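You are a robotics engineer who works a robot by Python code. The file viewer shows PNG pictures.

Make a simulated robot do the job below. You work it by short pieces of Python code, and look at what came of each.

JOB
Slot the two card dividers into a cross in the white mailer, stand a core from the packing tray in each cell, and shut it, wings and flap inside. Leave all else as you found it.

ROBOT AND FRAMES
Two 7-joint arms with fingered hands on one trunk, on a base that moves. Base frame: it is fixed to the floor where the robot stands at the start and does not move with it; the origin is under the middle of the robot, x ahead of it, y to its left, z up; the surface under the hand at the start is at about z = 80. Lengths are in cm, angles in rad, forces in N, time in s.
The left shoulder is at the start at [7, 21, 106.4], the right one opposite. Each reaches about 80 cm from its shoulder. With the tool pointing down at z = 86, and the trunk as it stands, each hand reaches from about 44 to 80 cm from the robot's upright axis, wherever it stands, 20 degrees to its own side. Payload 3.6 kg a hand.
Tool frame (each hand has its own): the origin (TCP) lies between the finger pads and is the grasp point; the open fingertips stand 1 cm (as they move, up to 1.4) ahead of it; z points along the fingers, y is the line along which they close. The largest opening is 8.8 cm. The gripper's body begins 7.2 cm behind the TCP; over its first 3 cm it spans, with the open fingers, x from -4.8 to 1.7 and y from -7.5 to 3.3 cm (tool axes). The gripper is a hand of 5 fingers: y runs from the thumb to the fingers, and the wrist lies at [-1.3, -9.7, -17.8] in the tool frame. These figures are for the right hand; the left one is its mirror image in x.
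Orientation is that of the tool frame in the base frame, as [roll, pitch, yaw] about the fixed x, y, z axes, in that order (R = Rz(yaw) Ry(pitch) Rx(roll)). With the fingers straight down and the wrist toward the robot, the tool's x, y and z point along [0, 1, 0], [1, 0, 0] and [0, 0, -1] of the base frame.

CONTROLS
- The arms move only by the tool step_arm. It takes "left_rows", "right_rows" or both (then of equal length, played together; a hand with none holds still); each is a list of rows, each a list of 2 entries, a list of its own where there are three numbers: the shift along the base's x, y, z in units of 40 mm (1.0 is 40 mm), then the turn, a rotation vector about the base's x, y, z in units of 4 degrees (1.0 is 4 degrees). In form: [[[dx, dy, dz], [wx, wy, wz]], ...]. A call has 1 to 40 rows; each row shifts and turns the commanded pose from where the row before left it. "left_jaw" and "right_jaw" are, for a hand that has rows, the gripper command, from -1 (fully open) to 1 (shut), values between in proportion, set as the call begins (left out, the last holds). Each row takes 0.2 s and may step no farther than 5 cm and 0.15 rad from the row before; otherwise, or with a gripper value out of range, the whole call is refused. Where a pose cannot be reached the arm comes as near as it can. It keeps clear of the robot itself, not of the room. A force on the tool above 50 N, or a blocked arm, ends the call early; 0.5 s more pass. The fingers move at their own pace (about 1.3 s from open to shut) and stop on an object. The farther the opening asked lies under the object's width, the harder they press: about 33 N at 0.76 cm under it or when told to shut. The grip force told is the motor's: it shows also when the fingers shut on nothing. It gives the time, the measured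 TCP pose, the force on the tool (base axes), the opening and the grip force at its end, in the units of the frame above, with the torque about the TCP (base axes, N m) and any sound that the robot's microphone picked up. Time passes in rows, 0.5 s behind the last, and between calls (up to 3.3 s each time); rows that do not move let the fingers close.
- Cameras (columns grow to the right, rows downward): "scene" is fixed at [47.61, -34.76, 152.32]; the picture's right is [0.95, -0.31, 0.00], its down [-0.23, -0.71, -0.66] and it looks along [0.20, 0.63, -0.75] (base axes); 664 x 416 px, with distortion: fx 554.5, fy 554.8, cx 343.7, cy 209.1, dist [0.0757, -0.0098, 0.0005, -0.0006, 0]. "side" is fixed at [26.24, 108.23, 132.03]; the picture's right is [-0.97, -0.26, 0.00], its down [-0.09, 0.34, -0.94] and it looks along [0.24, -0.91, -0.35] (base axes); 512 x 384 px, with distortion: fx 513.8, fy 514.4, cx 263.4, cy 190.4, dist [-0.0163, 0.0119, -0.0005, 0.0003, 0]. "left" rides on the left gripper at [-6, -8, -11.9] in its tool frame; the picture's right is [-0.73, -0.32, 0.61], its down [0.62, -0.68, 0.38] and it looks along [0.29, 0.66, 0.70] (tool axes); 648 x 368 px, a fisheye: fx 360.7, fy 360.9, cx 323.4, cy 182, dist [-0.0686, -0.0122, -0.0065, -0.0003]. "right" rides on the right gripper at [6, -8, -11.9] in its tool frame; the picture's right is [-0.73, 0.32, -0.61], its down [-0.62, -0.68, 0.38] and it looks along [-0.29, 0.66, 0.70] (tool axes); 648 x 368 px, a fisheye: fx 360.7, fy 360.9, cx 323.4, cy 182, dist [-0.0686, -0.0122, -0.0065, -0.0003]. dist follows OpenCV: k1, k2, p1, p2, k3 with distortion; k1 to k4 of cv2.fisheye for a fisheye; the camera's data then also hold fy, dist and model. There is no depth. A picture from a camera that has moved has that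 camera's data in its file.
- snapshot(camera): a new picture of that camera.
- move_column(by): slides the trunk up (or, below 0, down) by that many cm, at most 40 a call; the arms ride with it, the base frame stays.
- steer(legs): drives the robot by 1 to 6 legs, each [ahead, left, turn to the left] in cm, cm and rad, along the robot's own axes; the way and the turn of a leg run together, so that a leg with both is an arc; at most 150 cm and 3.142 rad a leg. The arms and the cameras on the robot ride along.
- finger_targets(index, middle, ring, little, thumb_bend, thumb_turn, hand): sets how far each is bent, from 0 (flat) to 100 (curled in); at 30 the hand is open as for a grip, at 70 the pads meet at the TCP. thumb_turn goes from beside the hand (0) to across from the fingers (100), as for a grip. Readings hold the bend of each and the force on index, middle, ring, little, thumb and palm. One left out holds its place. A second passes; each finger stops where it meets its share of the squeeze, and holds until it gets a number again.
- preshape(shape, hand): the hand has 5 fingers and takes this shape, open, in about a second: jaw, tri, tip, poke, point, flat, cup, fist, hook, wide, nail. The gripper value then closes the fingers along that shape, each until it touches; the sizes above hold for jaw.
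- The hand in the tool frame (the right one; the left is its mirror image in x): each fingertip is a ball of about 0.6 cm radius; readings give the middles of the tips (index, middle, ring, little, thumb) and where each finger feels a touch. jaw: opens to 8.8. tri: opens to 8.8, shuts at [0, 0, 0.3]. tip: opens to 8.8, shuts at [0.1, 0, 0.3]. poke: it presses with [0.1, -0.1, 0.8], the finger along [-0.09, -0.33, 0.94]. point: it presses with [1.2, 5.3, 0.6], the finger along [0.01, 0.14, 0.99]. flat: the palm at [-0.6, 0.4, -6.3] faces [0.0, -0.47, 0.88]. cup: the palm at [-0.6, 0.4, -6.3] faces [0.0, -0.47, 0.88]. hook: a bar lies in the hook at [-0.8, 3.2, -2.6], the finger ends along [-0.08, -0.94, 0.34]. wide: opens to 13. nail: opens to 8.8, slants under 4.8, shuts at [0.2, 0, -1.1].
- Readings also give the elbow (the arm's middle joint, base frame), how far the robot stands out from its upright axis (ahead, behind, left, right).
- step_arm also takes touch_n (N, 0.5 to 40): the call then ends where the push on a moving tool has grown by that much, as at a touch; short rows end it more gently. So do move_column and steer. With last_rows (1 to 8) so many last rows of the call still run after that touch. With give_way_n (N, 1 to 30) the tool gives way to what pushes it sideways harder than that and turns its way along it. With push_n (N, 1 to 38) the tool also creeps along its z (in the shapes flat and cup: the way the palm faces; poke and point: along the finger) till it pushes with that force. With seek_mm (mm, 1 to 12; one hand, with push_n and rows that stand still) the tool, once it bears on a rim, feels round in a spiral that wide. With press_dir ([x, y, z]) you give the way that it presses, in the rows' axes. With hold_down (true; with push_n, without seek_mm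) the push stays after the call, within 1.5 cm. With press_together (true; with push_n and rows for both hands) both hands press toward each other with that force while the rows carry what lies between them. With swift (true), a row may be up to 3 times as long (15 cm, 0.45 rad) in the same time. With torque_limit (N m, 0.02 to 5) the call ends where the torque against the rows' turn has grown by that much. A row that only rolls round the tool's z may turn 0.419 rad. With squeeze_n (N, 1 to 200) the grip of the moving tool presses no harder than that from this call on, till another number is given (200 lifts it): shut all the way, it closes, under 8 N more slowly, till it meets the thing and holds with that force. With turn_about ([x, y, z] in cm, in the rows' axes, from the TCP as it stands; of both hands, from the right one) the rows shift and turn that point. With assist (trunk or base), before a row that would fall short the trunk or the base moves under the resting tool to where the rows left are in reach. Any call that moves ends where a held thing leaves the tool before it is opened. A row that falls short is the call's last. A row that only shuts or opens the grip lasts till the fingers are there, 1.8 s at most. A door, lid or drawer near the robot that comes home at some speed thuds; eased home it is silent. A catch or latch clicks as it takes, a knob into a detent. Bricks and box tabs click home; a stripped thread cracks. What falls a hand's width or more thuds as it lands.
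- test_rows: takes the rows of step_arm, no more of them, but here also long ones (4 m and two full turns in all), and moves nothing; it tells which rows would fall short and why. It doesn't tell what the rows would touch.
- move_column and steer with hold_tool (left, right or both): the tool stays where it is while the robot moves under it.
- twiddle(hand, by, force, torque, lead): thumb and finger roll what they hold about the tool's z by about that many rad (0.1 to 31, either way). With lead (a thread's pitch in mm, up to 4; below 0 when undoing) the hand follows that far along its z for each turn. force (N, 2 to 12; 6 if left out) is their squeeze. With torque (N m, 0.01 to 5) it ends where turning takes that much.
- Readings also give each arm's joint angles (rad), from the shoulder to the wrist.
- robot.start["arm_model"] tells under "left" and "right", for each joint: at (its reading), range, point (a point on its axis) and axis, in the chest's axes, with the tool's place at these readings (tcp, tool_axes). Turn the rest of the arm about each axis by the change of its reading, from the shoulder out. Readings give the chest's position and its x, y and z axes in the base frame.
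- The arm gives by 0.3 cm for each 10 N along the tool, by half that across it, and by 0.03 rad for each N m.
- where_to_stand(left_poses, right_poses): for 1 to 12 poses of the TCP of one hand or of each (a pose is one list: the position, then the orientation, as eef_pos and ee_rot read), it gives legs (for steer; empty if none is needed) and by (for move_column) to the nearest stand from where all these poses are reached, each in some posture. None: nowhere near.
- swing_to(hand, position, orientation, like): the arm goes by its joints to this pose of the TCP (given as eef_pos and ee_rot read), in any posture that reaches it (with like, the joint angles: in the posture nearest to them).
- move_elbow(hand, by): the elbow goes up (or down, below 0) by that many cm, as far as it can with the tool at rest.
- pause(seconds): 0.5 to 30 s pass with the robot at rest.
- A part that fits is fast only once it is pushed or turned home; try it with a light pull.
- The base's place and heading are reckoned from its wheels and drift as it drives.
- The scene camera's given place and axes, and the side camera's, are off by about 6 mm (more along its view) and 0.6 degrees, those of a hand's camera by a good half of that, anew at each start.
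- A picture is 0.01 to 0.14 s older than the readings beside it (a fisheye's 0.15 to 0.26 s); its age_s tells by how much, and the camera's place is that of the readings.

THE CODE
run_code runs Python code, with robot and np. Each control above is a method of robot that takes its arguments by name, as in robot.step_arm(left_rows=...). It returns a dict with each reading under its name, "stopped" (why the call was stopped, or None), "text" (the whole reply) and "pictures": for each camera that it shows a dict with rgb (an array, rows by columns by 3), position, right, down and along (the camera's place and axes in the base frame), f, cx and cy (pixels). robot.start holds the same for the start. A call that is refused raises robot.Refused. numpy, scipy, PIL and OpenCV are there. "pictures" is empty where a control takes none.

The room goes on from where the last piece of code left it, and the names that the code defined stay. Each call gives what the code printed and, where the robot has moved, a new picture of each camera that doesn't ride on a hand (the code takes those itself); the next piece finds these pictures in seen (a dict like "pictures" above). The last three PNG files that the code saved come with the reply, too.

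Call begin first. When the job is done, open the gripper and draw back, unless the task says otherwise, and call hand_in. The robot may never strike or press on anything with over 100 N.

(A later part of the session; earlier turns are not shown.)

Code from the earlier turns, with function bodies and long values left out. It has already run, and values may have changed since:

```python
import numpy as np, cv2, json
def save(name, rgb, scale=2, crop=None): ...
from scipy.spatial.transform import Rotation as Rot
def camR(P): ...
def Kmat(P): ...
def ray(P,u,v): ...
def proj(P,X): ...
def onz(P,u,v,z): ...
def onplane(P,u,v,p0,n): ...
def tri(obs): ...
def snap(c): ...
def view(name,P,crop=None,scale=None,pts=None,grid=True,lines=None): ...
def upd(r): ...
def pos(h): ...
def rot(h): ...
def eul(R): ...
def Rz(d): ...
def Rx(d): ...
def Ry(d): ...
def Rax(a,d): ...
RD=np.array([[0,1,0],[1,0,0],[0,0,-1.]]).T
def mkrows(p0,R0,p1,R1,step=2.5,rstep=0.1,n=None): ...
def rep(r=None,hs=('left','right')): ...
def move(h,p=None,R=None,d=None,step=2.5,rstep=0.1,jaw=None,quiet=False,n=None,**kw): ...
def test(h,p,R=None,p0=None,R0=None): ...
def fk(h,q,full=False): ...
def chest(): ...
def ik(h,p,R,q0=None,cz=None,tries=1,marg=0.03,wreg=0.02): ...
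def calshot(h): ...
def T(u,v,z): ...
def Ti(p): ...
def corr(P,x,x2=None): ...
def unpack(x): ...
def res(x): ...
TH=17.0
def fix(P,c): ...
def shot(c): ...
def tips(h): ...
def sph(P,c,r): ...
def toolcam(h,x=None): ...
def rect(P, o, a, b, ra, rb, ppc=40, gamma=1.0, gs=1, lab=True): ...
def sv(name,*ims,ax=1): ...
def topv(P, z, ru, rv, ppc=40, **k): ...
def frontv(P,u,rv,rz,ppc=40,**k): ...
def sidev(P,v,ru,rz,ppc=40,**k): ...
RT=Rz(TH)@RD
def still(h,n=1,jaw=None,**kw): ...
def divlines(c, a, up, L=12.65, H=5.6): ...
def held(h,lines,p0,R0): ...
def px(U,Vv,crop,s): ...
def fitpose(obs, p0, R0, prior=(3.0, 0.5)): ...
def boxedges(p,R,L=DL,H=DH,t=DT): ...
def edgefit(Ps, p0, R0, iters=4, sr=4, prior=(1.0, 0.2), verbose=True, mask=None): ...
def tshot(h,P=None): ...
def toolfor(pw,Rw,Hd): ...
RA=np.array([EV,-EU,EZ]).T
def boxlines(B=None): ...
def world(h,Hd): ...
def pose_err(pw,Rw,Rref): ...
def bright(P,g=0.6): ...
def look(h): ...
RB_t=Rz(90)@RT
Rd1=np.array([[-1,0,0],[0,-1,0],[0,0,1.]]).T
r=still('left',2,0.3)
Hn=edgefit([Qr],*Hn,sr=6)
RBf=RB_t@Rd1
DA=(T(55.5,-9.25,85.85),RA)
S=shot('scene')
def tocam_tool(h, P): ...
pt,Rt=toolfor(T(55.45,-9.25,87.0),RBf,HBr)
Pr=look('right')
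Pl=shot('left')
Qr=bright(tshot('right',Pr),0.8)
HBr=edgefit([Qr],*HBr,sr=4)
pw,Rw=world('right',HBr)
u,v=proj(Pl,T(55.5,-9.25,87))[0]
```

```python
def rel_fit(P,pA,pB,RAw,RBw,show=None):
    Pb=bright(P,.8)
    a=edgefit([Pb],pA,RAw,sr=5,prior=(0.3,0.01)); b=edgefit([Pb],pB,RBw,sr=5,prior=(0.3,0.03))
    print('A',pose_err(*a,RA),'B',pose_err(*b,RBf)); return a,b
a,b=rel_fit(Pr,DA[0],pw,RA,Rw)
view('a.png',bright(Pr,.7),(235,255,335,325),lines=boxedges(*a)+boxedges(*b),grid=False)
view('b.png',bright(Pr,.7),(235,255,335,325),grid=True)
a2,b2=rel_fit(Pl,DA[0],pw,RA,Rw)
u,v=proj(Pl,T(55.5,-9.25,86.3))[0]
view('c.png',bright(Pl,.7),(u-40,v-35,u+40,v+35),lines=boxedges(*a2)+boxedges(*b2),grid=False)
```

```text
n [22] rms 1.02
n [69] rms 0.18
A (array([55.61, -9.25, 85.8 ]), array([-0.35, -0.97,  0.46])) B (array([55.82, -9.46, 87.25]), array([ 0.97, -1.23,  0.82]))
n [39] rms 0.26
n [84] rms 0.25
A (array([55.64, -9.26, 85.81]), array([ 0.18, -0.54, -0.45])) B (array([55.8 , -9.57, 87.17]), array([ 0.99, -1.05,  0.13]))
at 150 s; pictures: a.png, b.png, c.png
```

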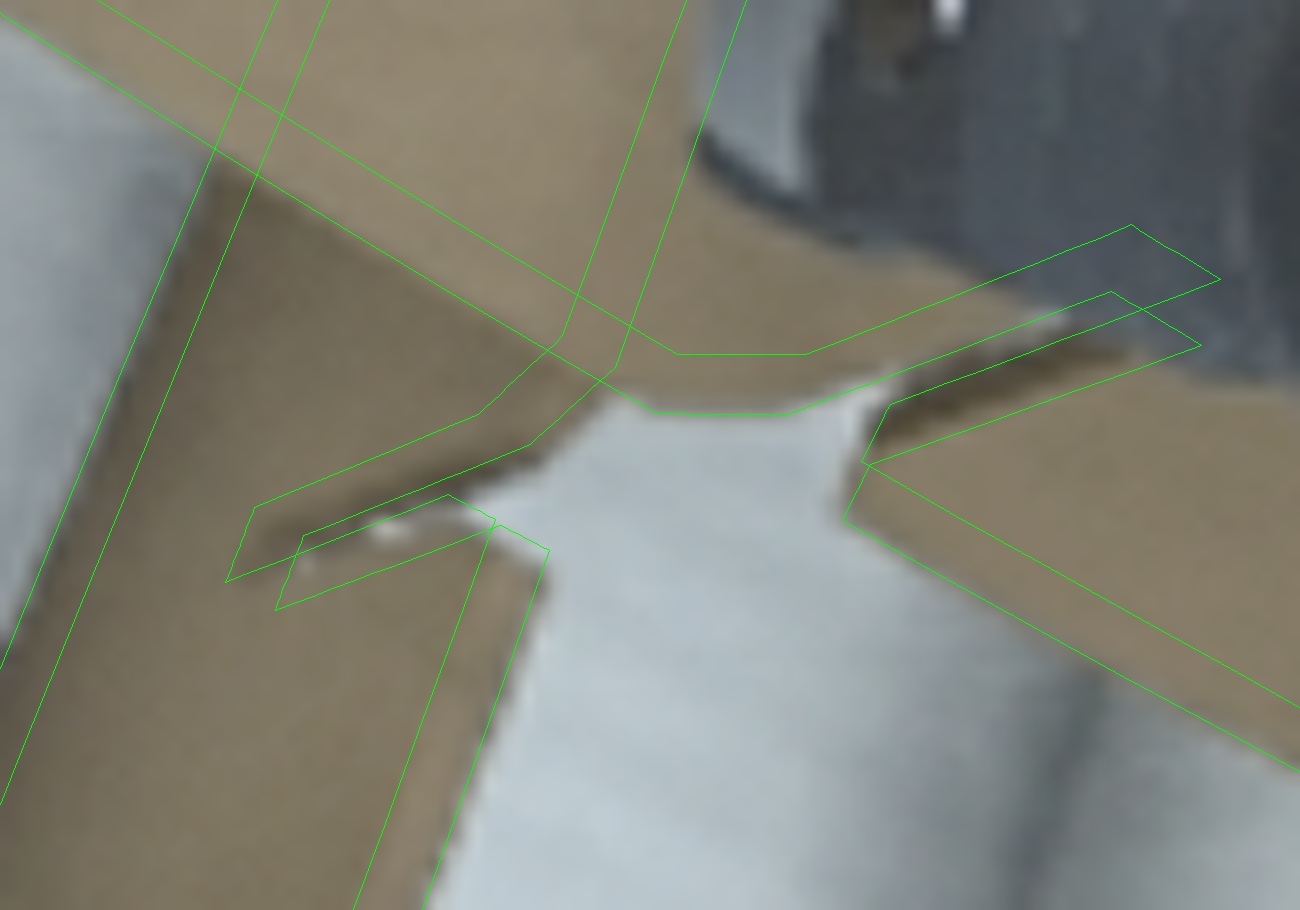

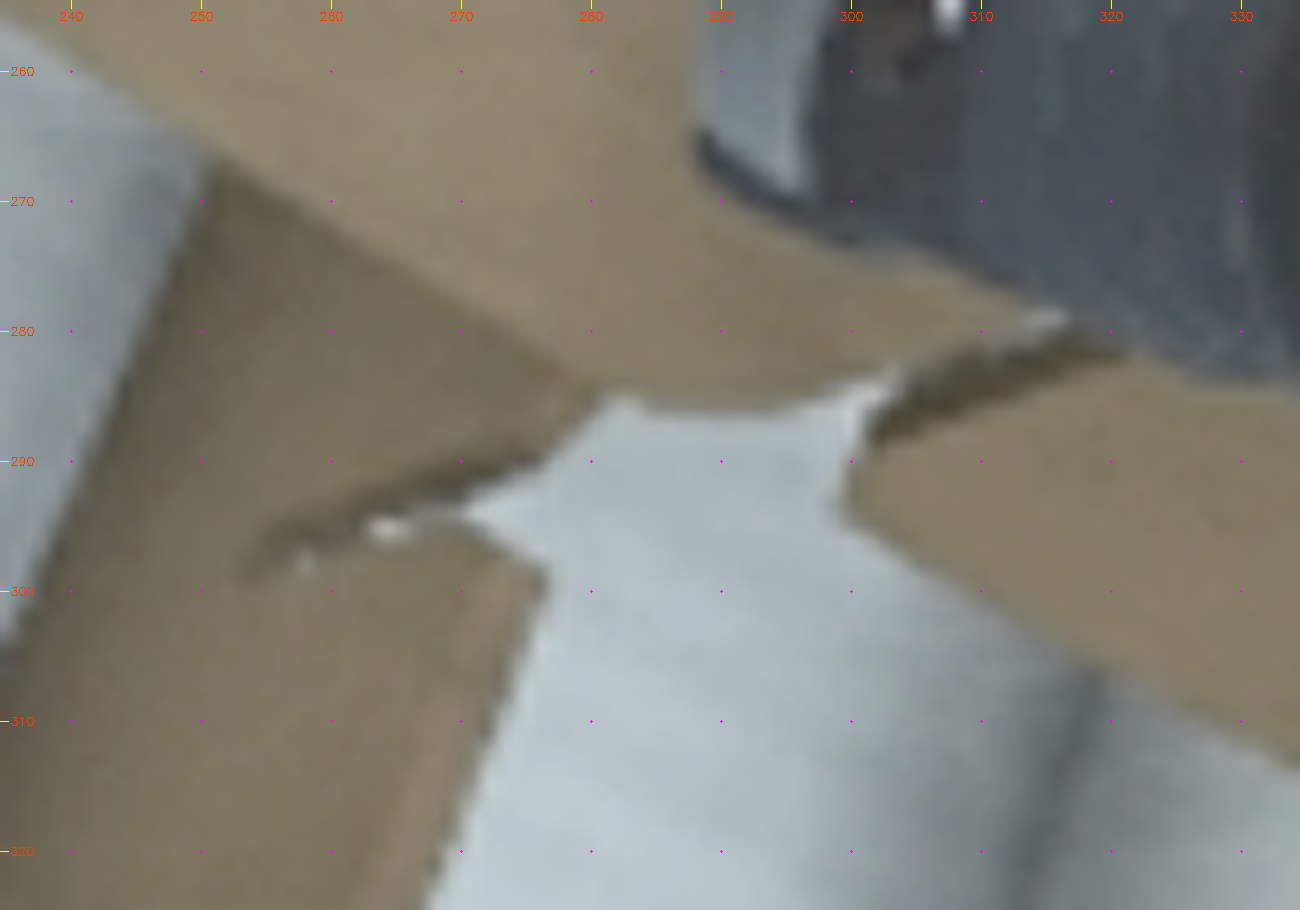

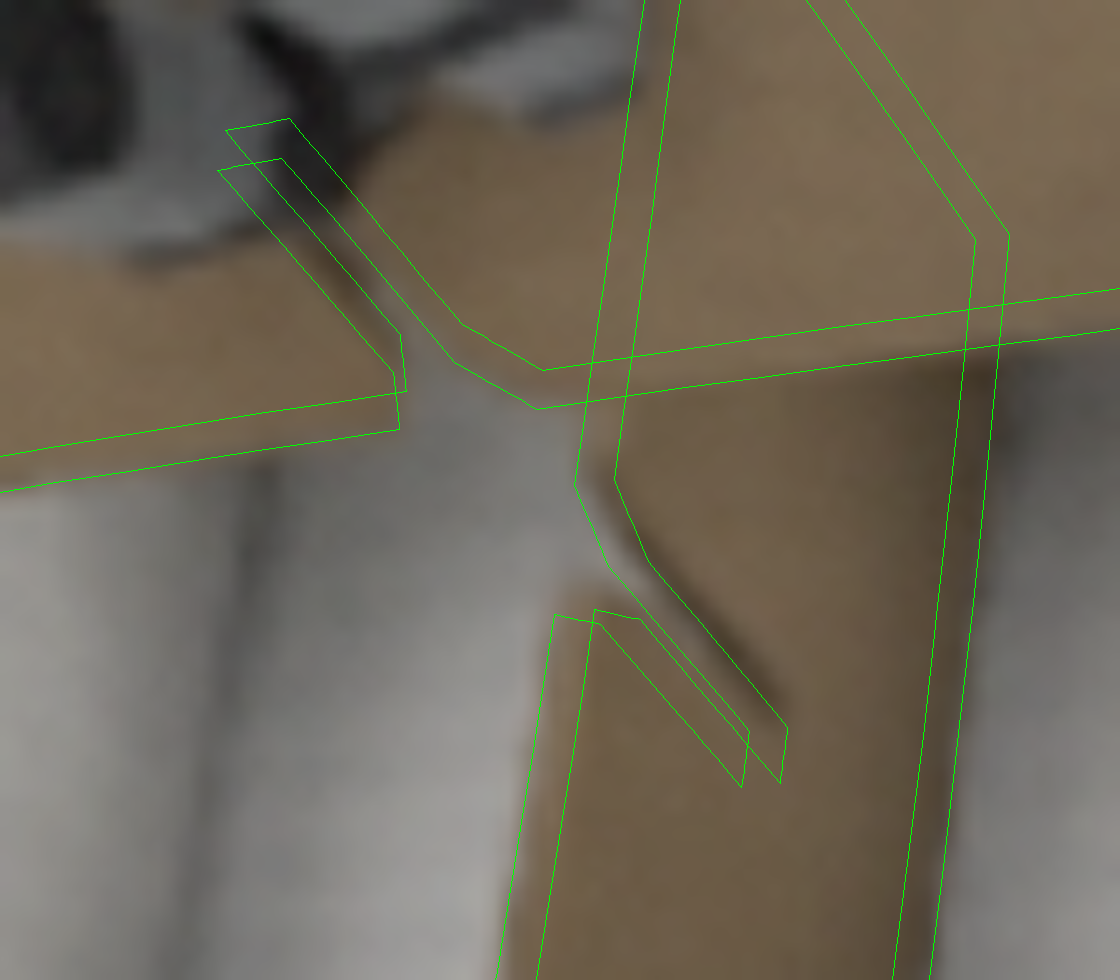

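```python
def rel(h,d=(0,0,0),w=(0,0,0),about=None,step=0.5,n=None,table=True,jaw=None,quiet=False,**kw):
    d=np.array(d,float); w=np.array(w,float)
    if table: d=Rz(TH)@d; w=Rz(TH)@w
    if n is None: n=max(1,int(np.ceil(np.linalg.norm(d)/step)),int(np.ceil(np.linalg.norm(w)/4)))
    a={h+'_rows':[[list(d/n/4),list(w/n/4)]]*n}
    if about is not None: a['turn_about']=list(np.array(about)-pos(h))
    if jaw is not None: a[h+'_jaw']=jaw
    r=upd(robot.step_arm(**a,**kw))
    if not quiet or r['stopped']: print('rel',h,Ti(pos(h)),'F',Ti(r[h+'_force']),'stop:',r['stopped'],[r[k] for k in r if 'sound' in k])
    return r
rel('right',(-0.18,0.11,0),(-1,1.1,-0.6),about=pw,n=2)
rel('right',(0,0,-1.7),step=0.3,touch_n=2)
Pr=look('right'); Pl=shot('left')
pw,Rw=world('right',HBr)
a,b=rel_fit(Pr,T(55.6,-9.35,85.8),pw,RA,Rw)
a2,b2=rel_fit(Pl,T(55.6,-9.45,85.8),pw,RA,Rw)
view('a.png',bright(Pr,.7),(235,245,345,325),lines=boxedges(*a)+boxedges(*b),grid=False)
u,v=proj(Pl,T(55.5,-9.25,86.3))[0]
view('b.png',bright(Pl,.7),(u-40,v-35,u+40,v+35),lines=boxedges(*a2)+boxedges(*b2),grid=False)
view('c.png',bright(Pl,.8),(u-110,v-100,u+110,v+100),grid=False)
```

```text
rel right [53.43 -9.34 91.7 ] F [ 0.32  0.01 -0.5 ] stop: None []
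rel right [53.33 -9.33 89.98] F [-0.31 -0.32 -0.1 ] stop: None []
n [9] rms 0.1
n [64] rms 0.18
A (array([55.61, -9.35, 85.8 ]), array([ 0., -0., -0.])) B (array([55.4 , -9.15, 85.54]), array([-0.96,  0.77,  0.54]))
n [47] rms 0.44
n [72] rms 0.31
A (array([55.65, -9.47, 85.71]), array([ 0.16, -1.08, -0.89])) B (array([55.45, -9.39, 85.4 ]), array([-0.81,  1.24,  0.06]))
at 153 s; pictures: scene, side, a.png, b.png, c.png
```

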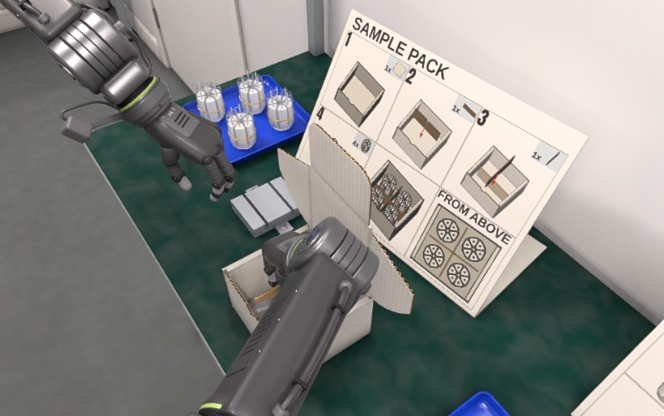

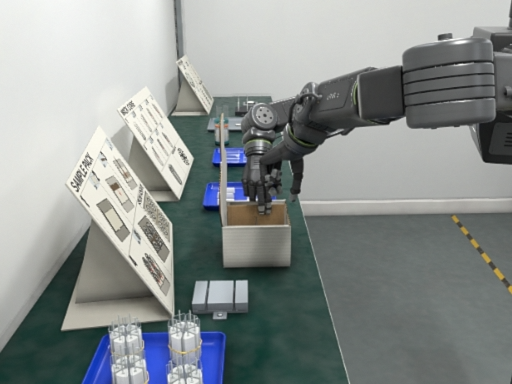

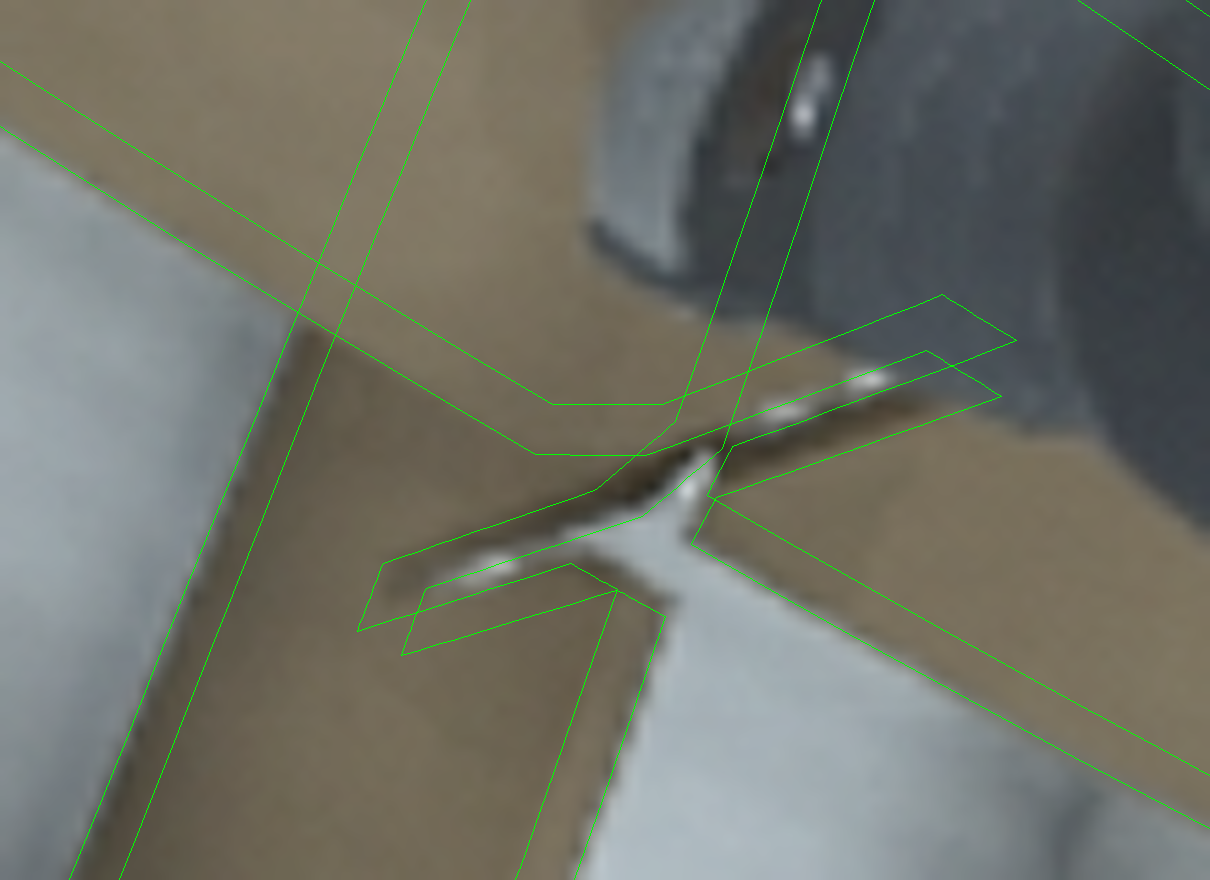

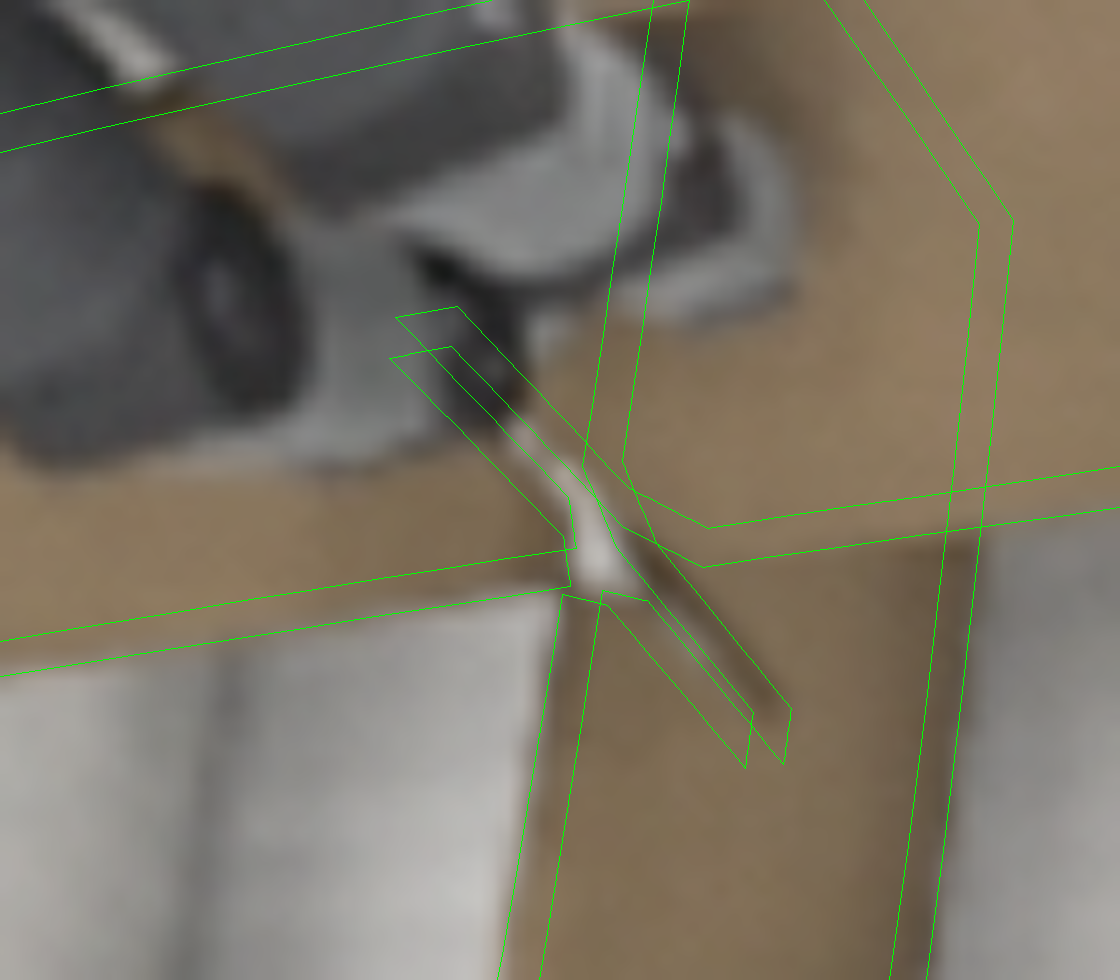

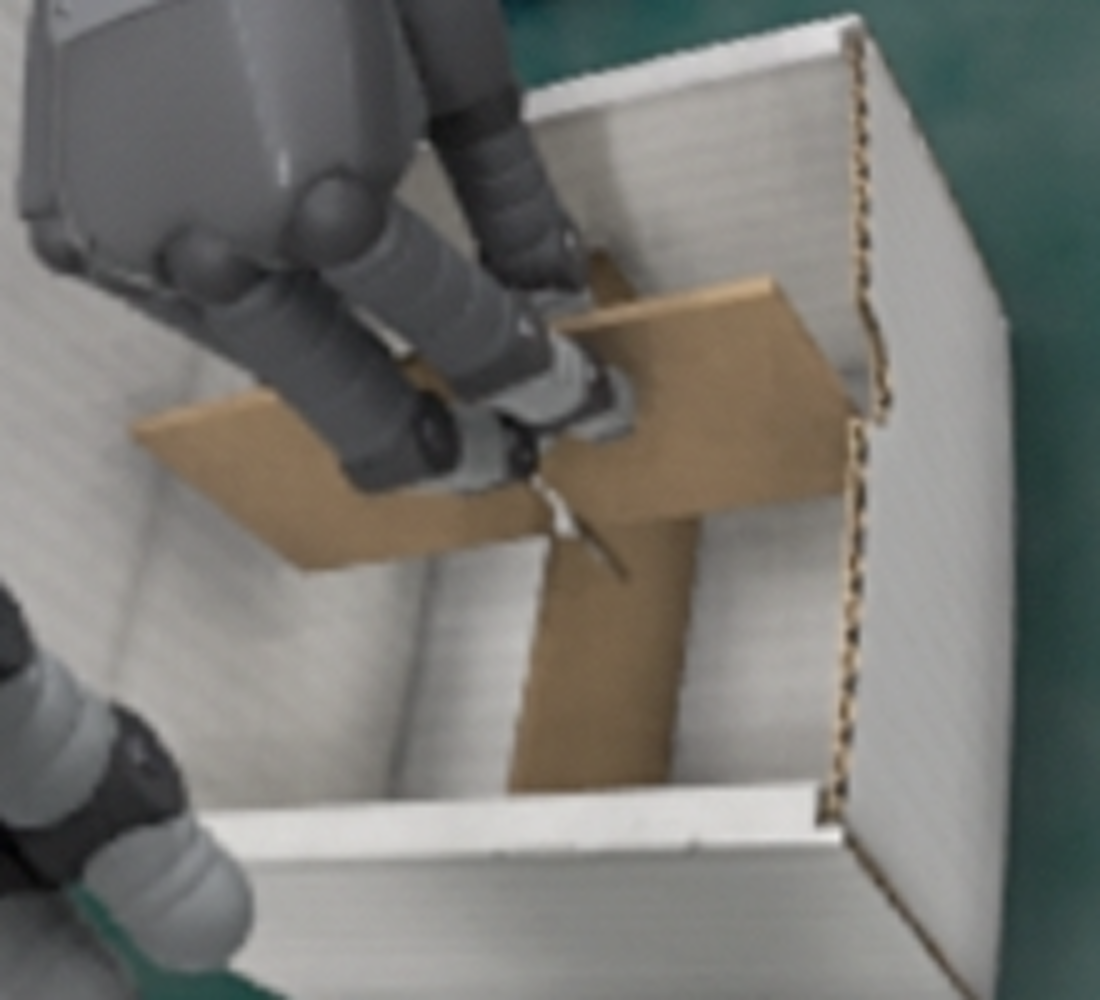

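```python
rel('right',(0.16,-0.02,0),(0.4,-0.5,0),about=b[0],n=2)
rel('right',(0,0,-1.8),step=0.25,touch_n=1.8)
Pr=look('right'); Pl=shot('left')
HBr=edgefit([bright(tshot('right',Pr),0.8)],*HBr,sr=4); print(HBr[0],np.degrees(Rot.from_matrix(HBr[1]@Rd1.T).as_rotvec()))
pw,Rw=world('right',HBr)
a,b=rel_fit(Pr,T(55.6,-9.3,85.8),pw,RA,Rw)
a2,b2=rel_fit(Pl,T(55.6,-9.45,85.8),pw,RA,Rw)
view('a.png',bright(Pr,.7),(235,235,365,335),lines=boxedges(*a)+boxedges(*b),grid=False)
u,v=proj(Pl,T(55.5,-9.25,85.3))[0]
view('b.png',bright(Pl,.7),(u-40,v-35,u+40,v+35),lines=boxedges(*a2)+boxedges(*b2),grid=False)
view('c.png',bright(Pl,.8),(u-110,v-100,u+110,v+100),grid=False)
```

```text
rel right [53.5  -9.37 89.91] F [-1.08 -1.13  0.1 ] stop: None []
rel right [53.46 -9.43 88.18] F [ 0.93 -0.39  0.3 ] stop: None []
n [49] rms 0.15
[-2.08  0.15  4.76] [ 3.75  0.83 -6.25]
n [8] rms 0.15
n [48] rms 0.17
A (array([55.47, -9.29, 85.74]), array([ 0.04,  0.  , -0.07])) B (array([55.56, -9.23, 83.33]), array([-0.8 ,  1.39,  2.58]))
n [29] rms 0.32
n [69] rms 0.28
A (array([55.53, -9.59, 85.74]), array([-0.49, -1.92, -0.14])) B (array([55.52, -9.51, 83.44]), array([-0.25,  1.7 ,  2.27]))
at 156 s; pictures: scene, side, a.png, b.png, c.png
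```

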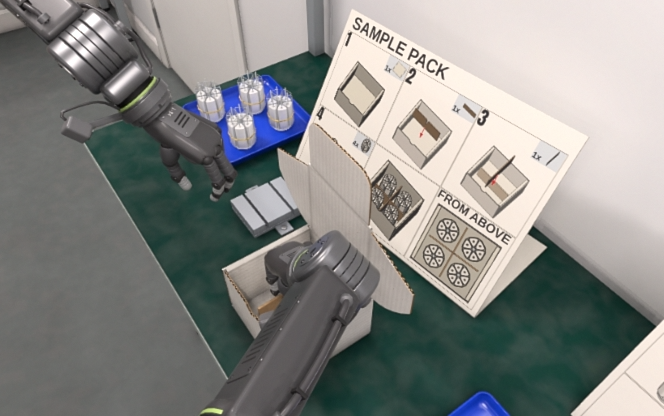

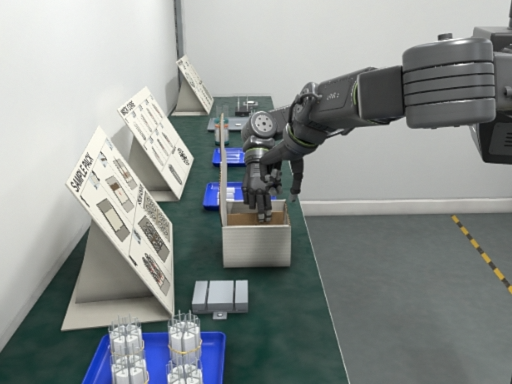

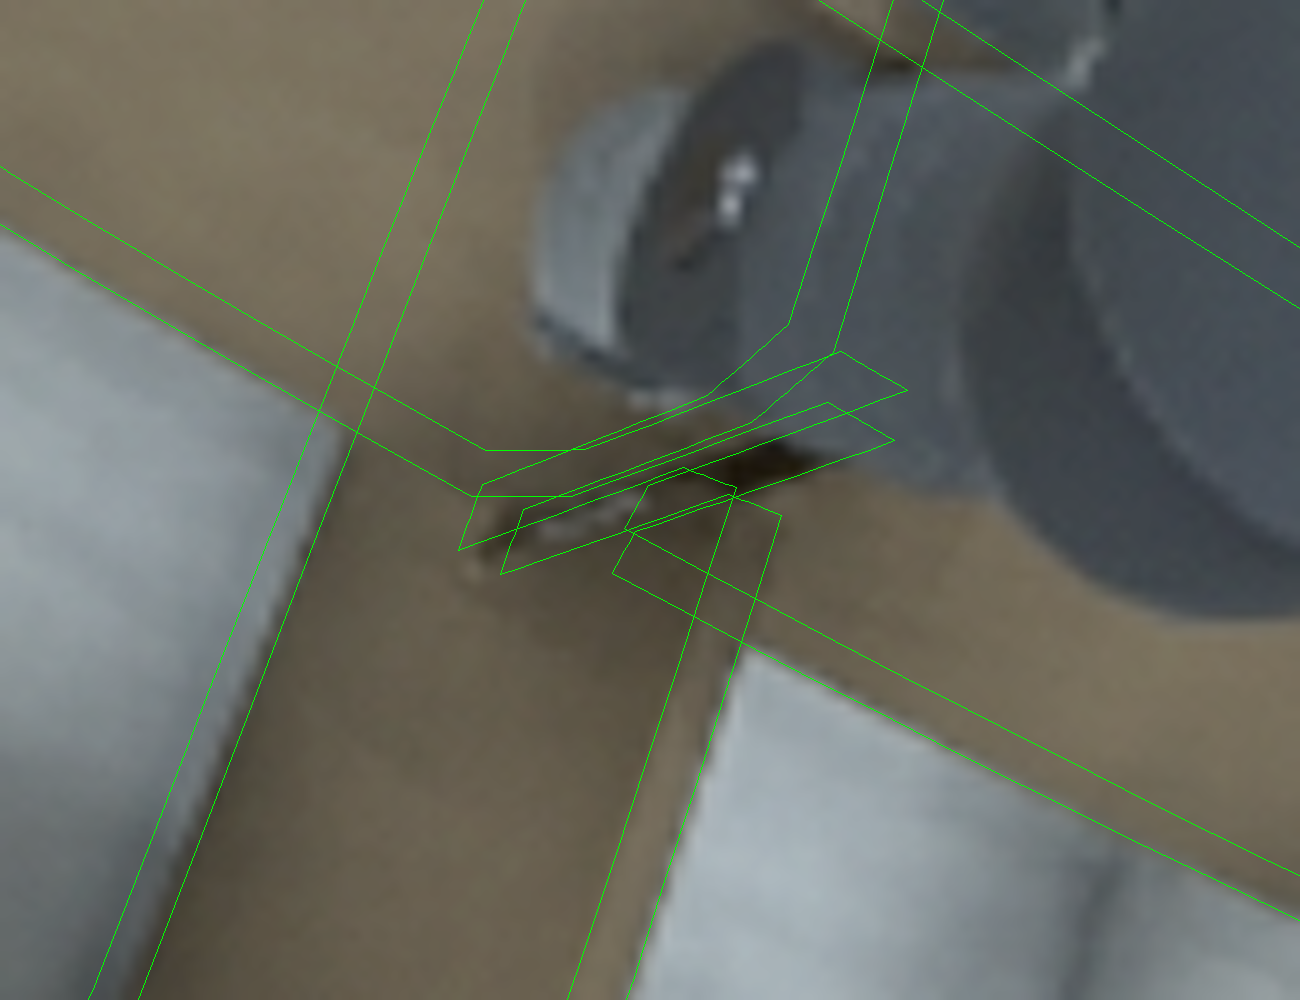

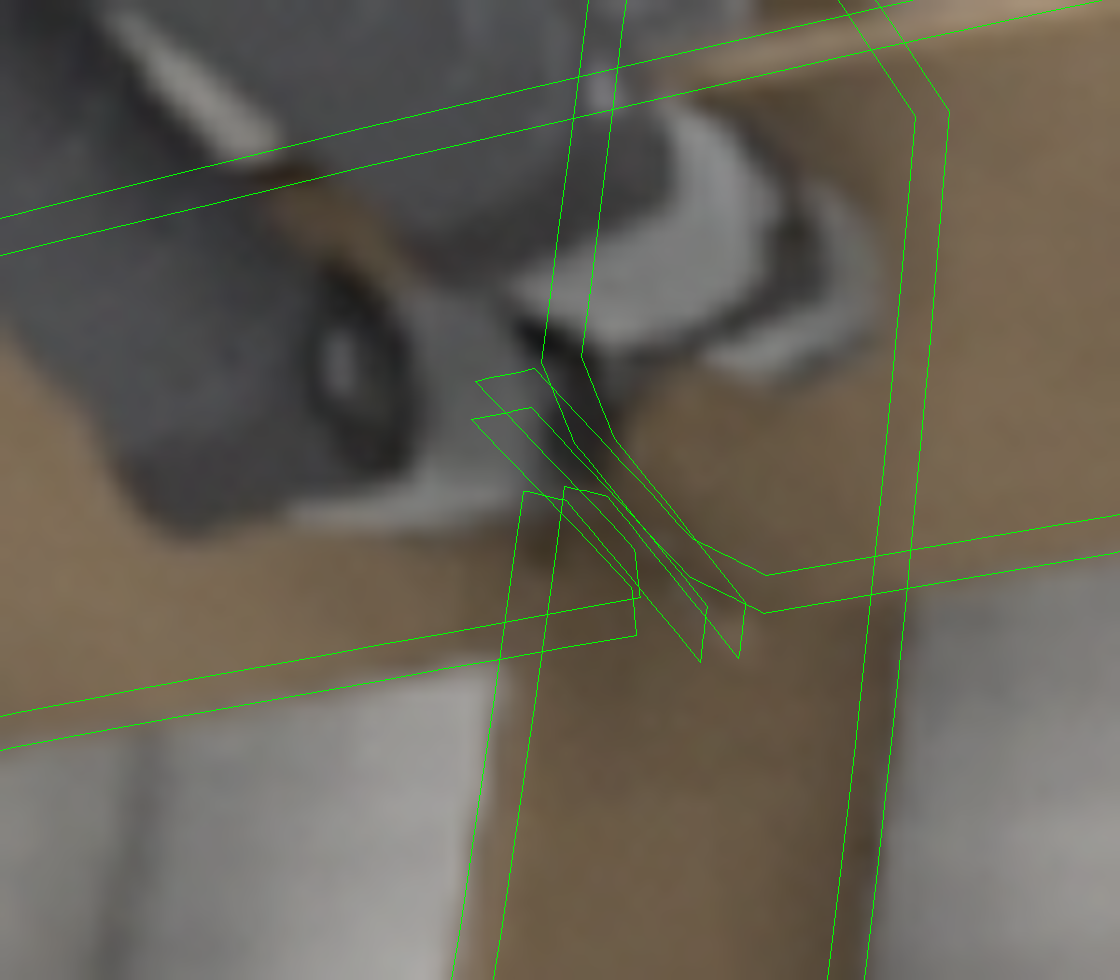

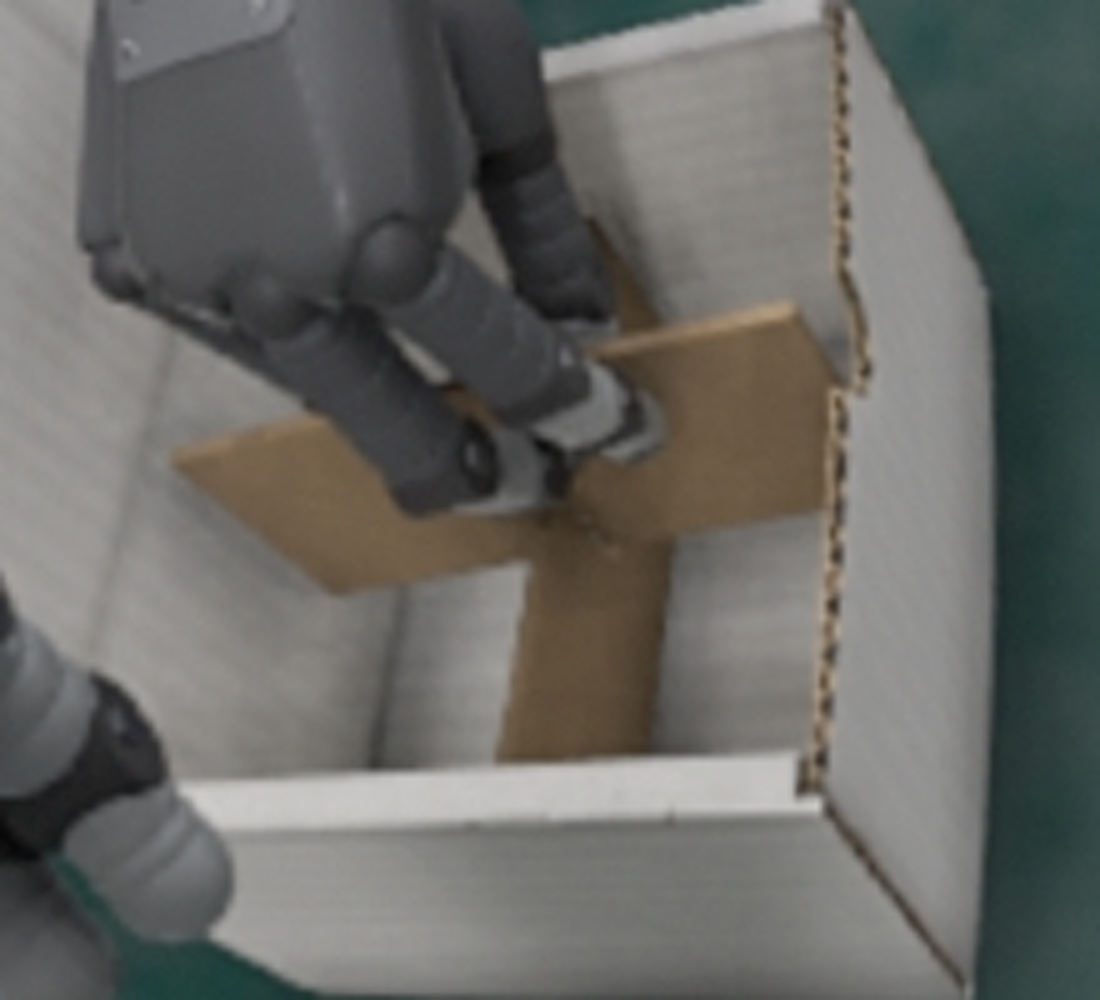

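```python
rel('right',(0,0,0),(0.3,-0.9,-1.6),about=b[0],n=2)
rel('right',(0,0,-1.5),step=0.25,touch_n=3)
r=still('right',3); print(Ti(r['right_mean force']),r['right_finger forces'],r['right_touch'])
Pr=shot('right'); Pl=shot('left')
HBr=edgefit([bright(tshot('right',Pr),0.8)],*HBr,sr=4); print(HBr[0],np.degrees(Rot.from_matrix(HBr[1]@Rd1.T).as_rotvec()))
pw,Rw=world('right',HBr)
a2,b2=rel_fit(Pl,T(55.6,-9.45,85.8),pw,RA,Rw)
view('a.png',bright(Pr,.8),(150,140,470,368),lines=boxedges(pw,Rw),grid=False)
view('c.png',bright(Pl,.8),(u-110,v-100,u+110,v+100),grid=False)
```

```text
rel right [53.43 -9.41 88.22] F [-0.22 -0.04  0.  ] stop: None []
rel right [53.39 -9.4  86.65] F [ 0.16 -0.15  0.3 ] stop: None []
[ 0.11 -0.19  0.26] [7.0, 4.7, 0.0, 0.0, 11.9, 0.1] [[0.66, 0.03, 0.29], [-0.75, 0.07, 0.17], None, None, [0.13, -0.2, 0.4]]
n [37] rms 0.57
[-2.42  0.06  4.83] [ 3.98 -2.15 -1.31]
n [21] rms 0.22
n [62] rms 0.61
A (array([55.71, -9.46, 85.79]), array([-0.  , -0.22, -0.03])) B (array([55.97, -9.83, 81.81]), array([ 0.84, -0.04, -4.04]))
at 160 s; pictures: scene, side, a.png, c.png
```

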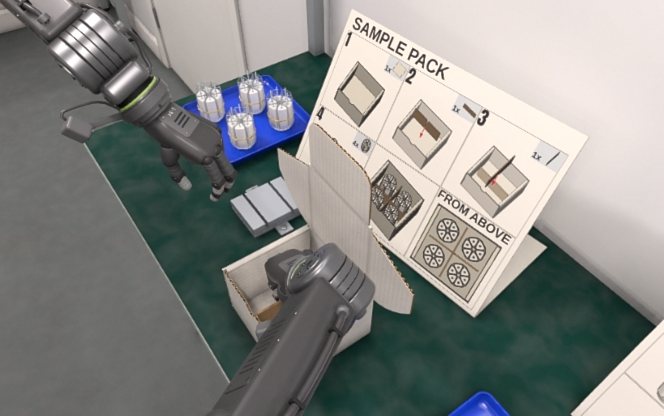

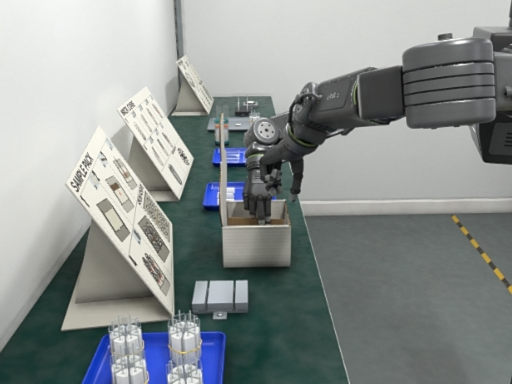

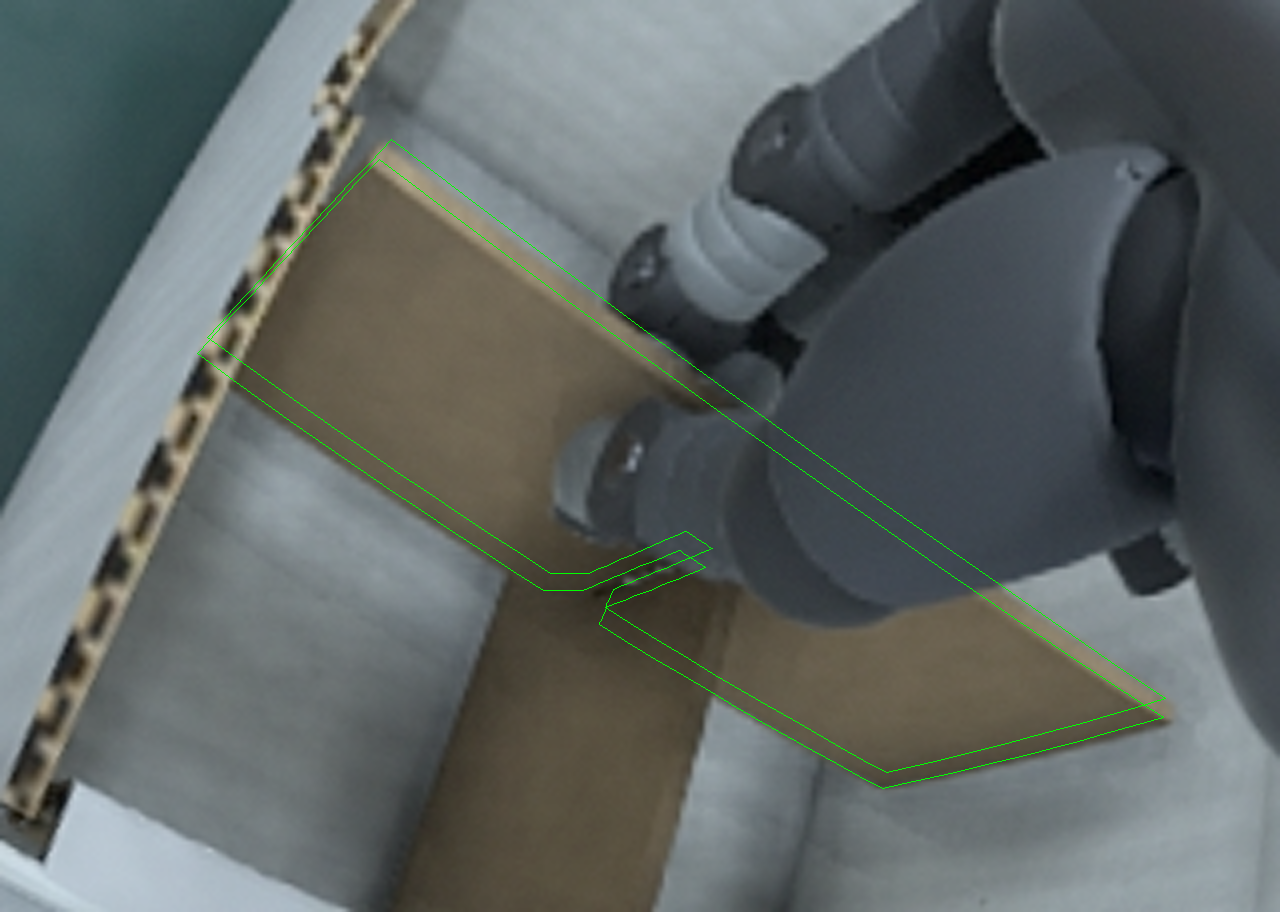

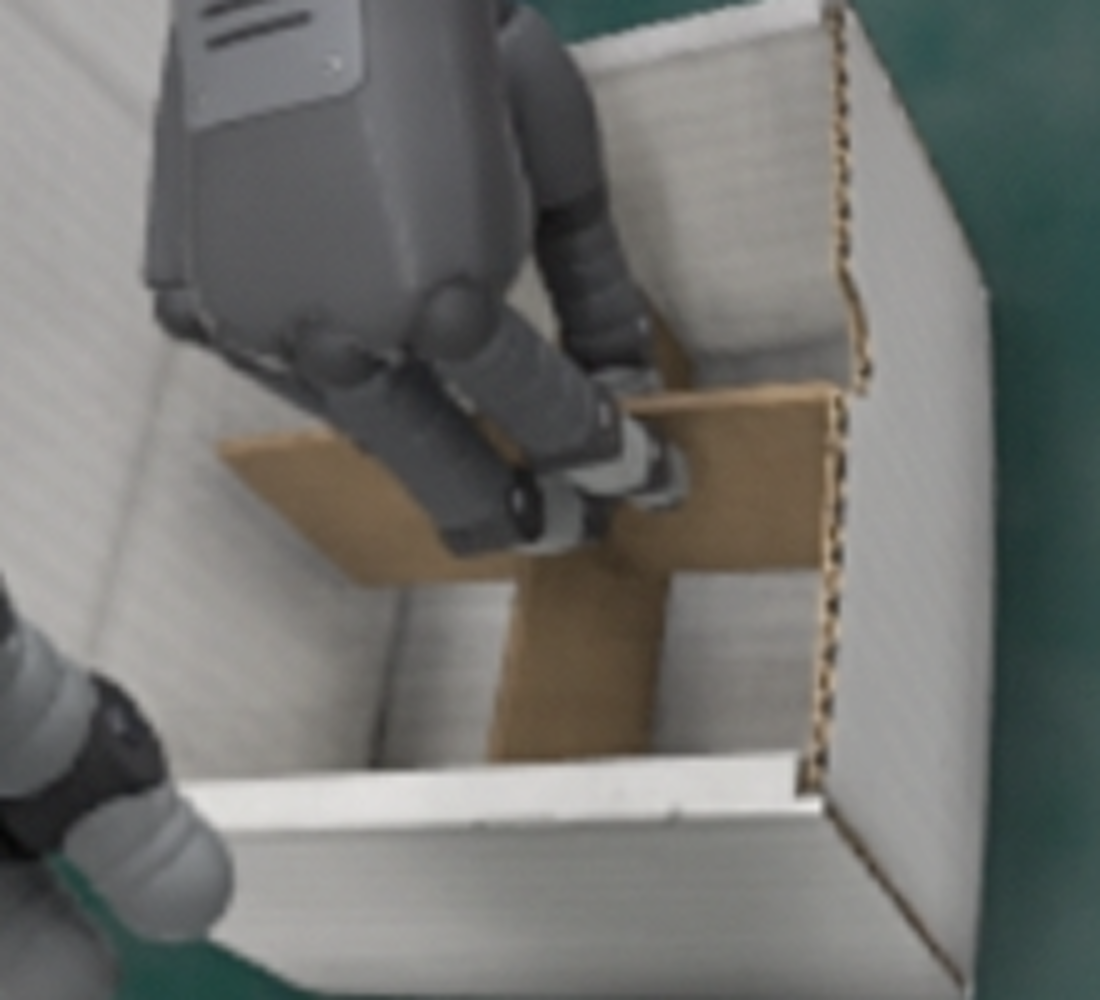

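```python
rel('right',(-0.1,0.1,0),(0,0,1.5),about=b2[0],n=2)
rel('right',(0,0,-1.9),step=0.2,touch_n=3)
r=still('right',3); print(Ti(r['right_mean force']),r['right_finger forces'],r['right_touch'])
Pr=shot('right'); Pl=shot('left')
pw,Rw=world('right',HBr)
a2,b2=rel_fit(Pl,T(55.6,-9.45,85.8),T(55.7,-9.55,80.25),RA,RBf)
view('a.png',bright(Pr,.8),(150,140,470,368),grid=False)
view('c.png',bright(Pl,.8),(u-110,v-100,u+110,v+100),lines=boxedges(*a2)+boxedges(*b2),grid=False)
```

```text
rel right [53.18 -9.45 86.7 ] F [-0.51  0.05  0.1 ] stop: None []
rel right [53.29 -9.44 84.77] F [0.62 0.33 0.7 ] stop: None []
[-0.04 -0.17  0.6 ] [7.0, 5.2, 0.0, 0.0, 12.1, 0.0] [[0.77, 0.0, 0.3], [-0.87, 0.04, 0.13], None, None, [0.07, -0.23, 0.22]]
n [7] rms 0.36
n [44] rms 0.36
A (array([55.55, -9.45, 85.77]), array([ 0.02,  0.  , -0.04])) B (array([55.54, -9.46, 80.04]), array([ 1.04, -0.5 ,  0.17]))
at 164 s; pictures: scene, side, a.png, c.png
```

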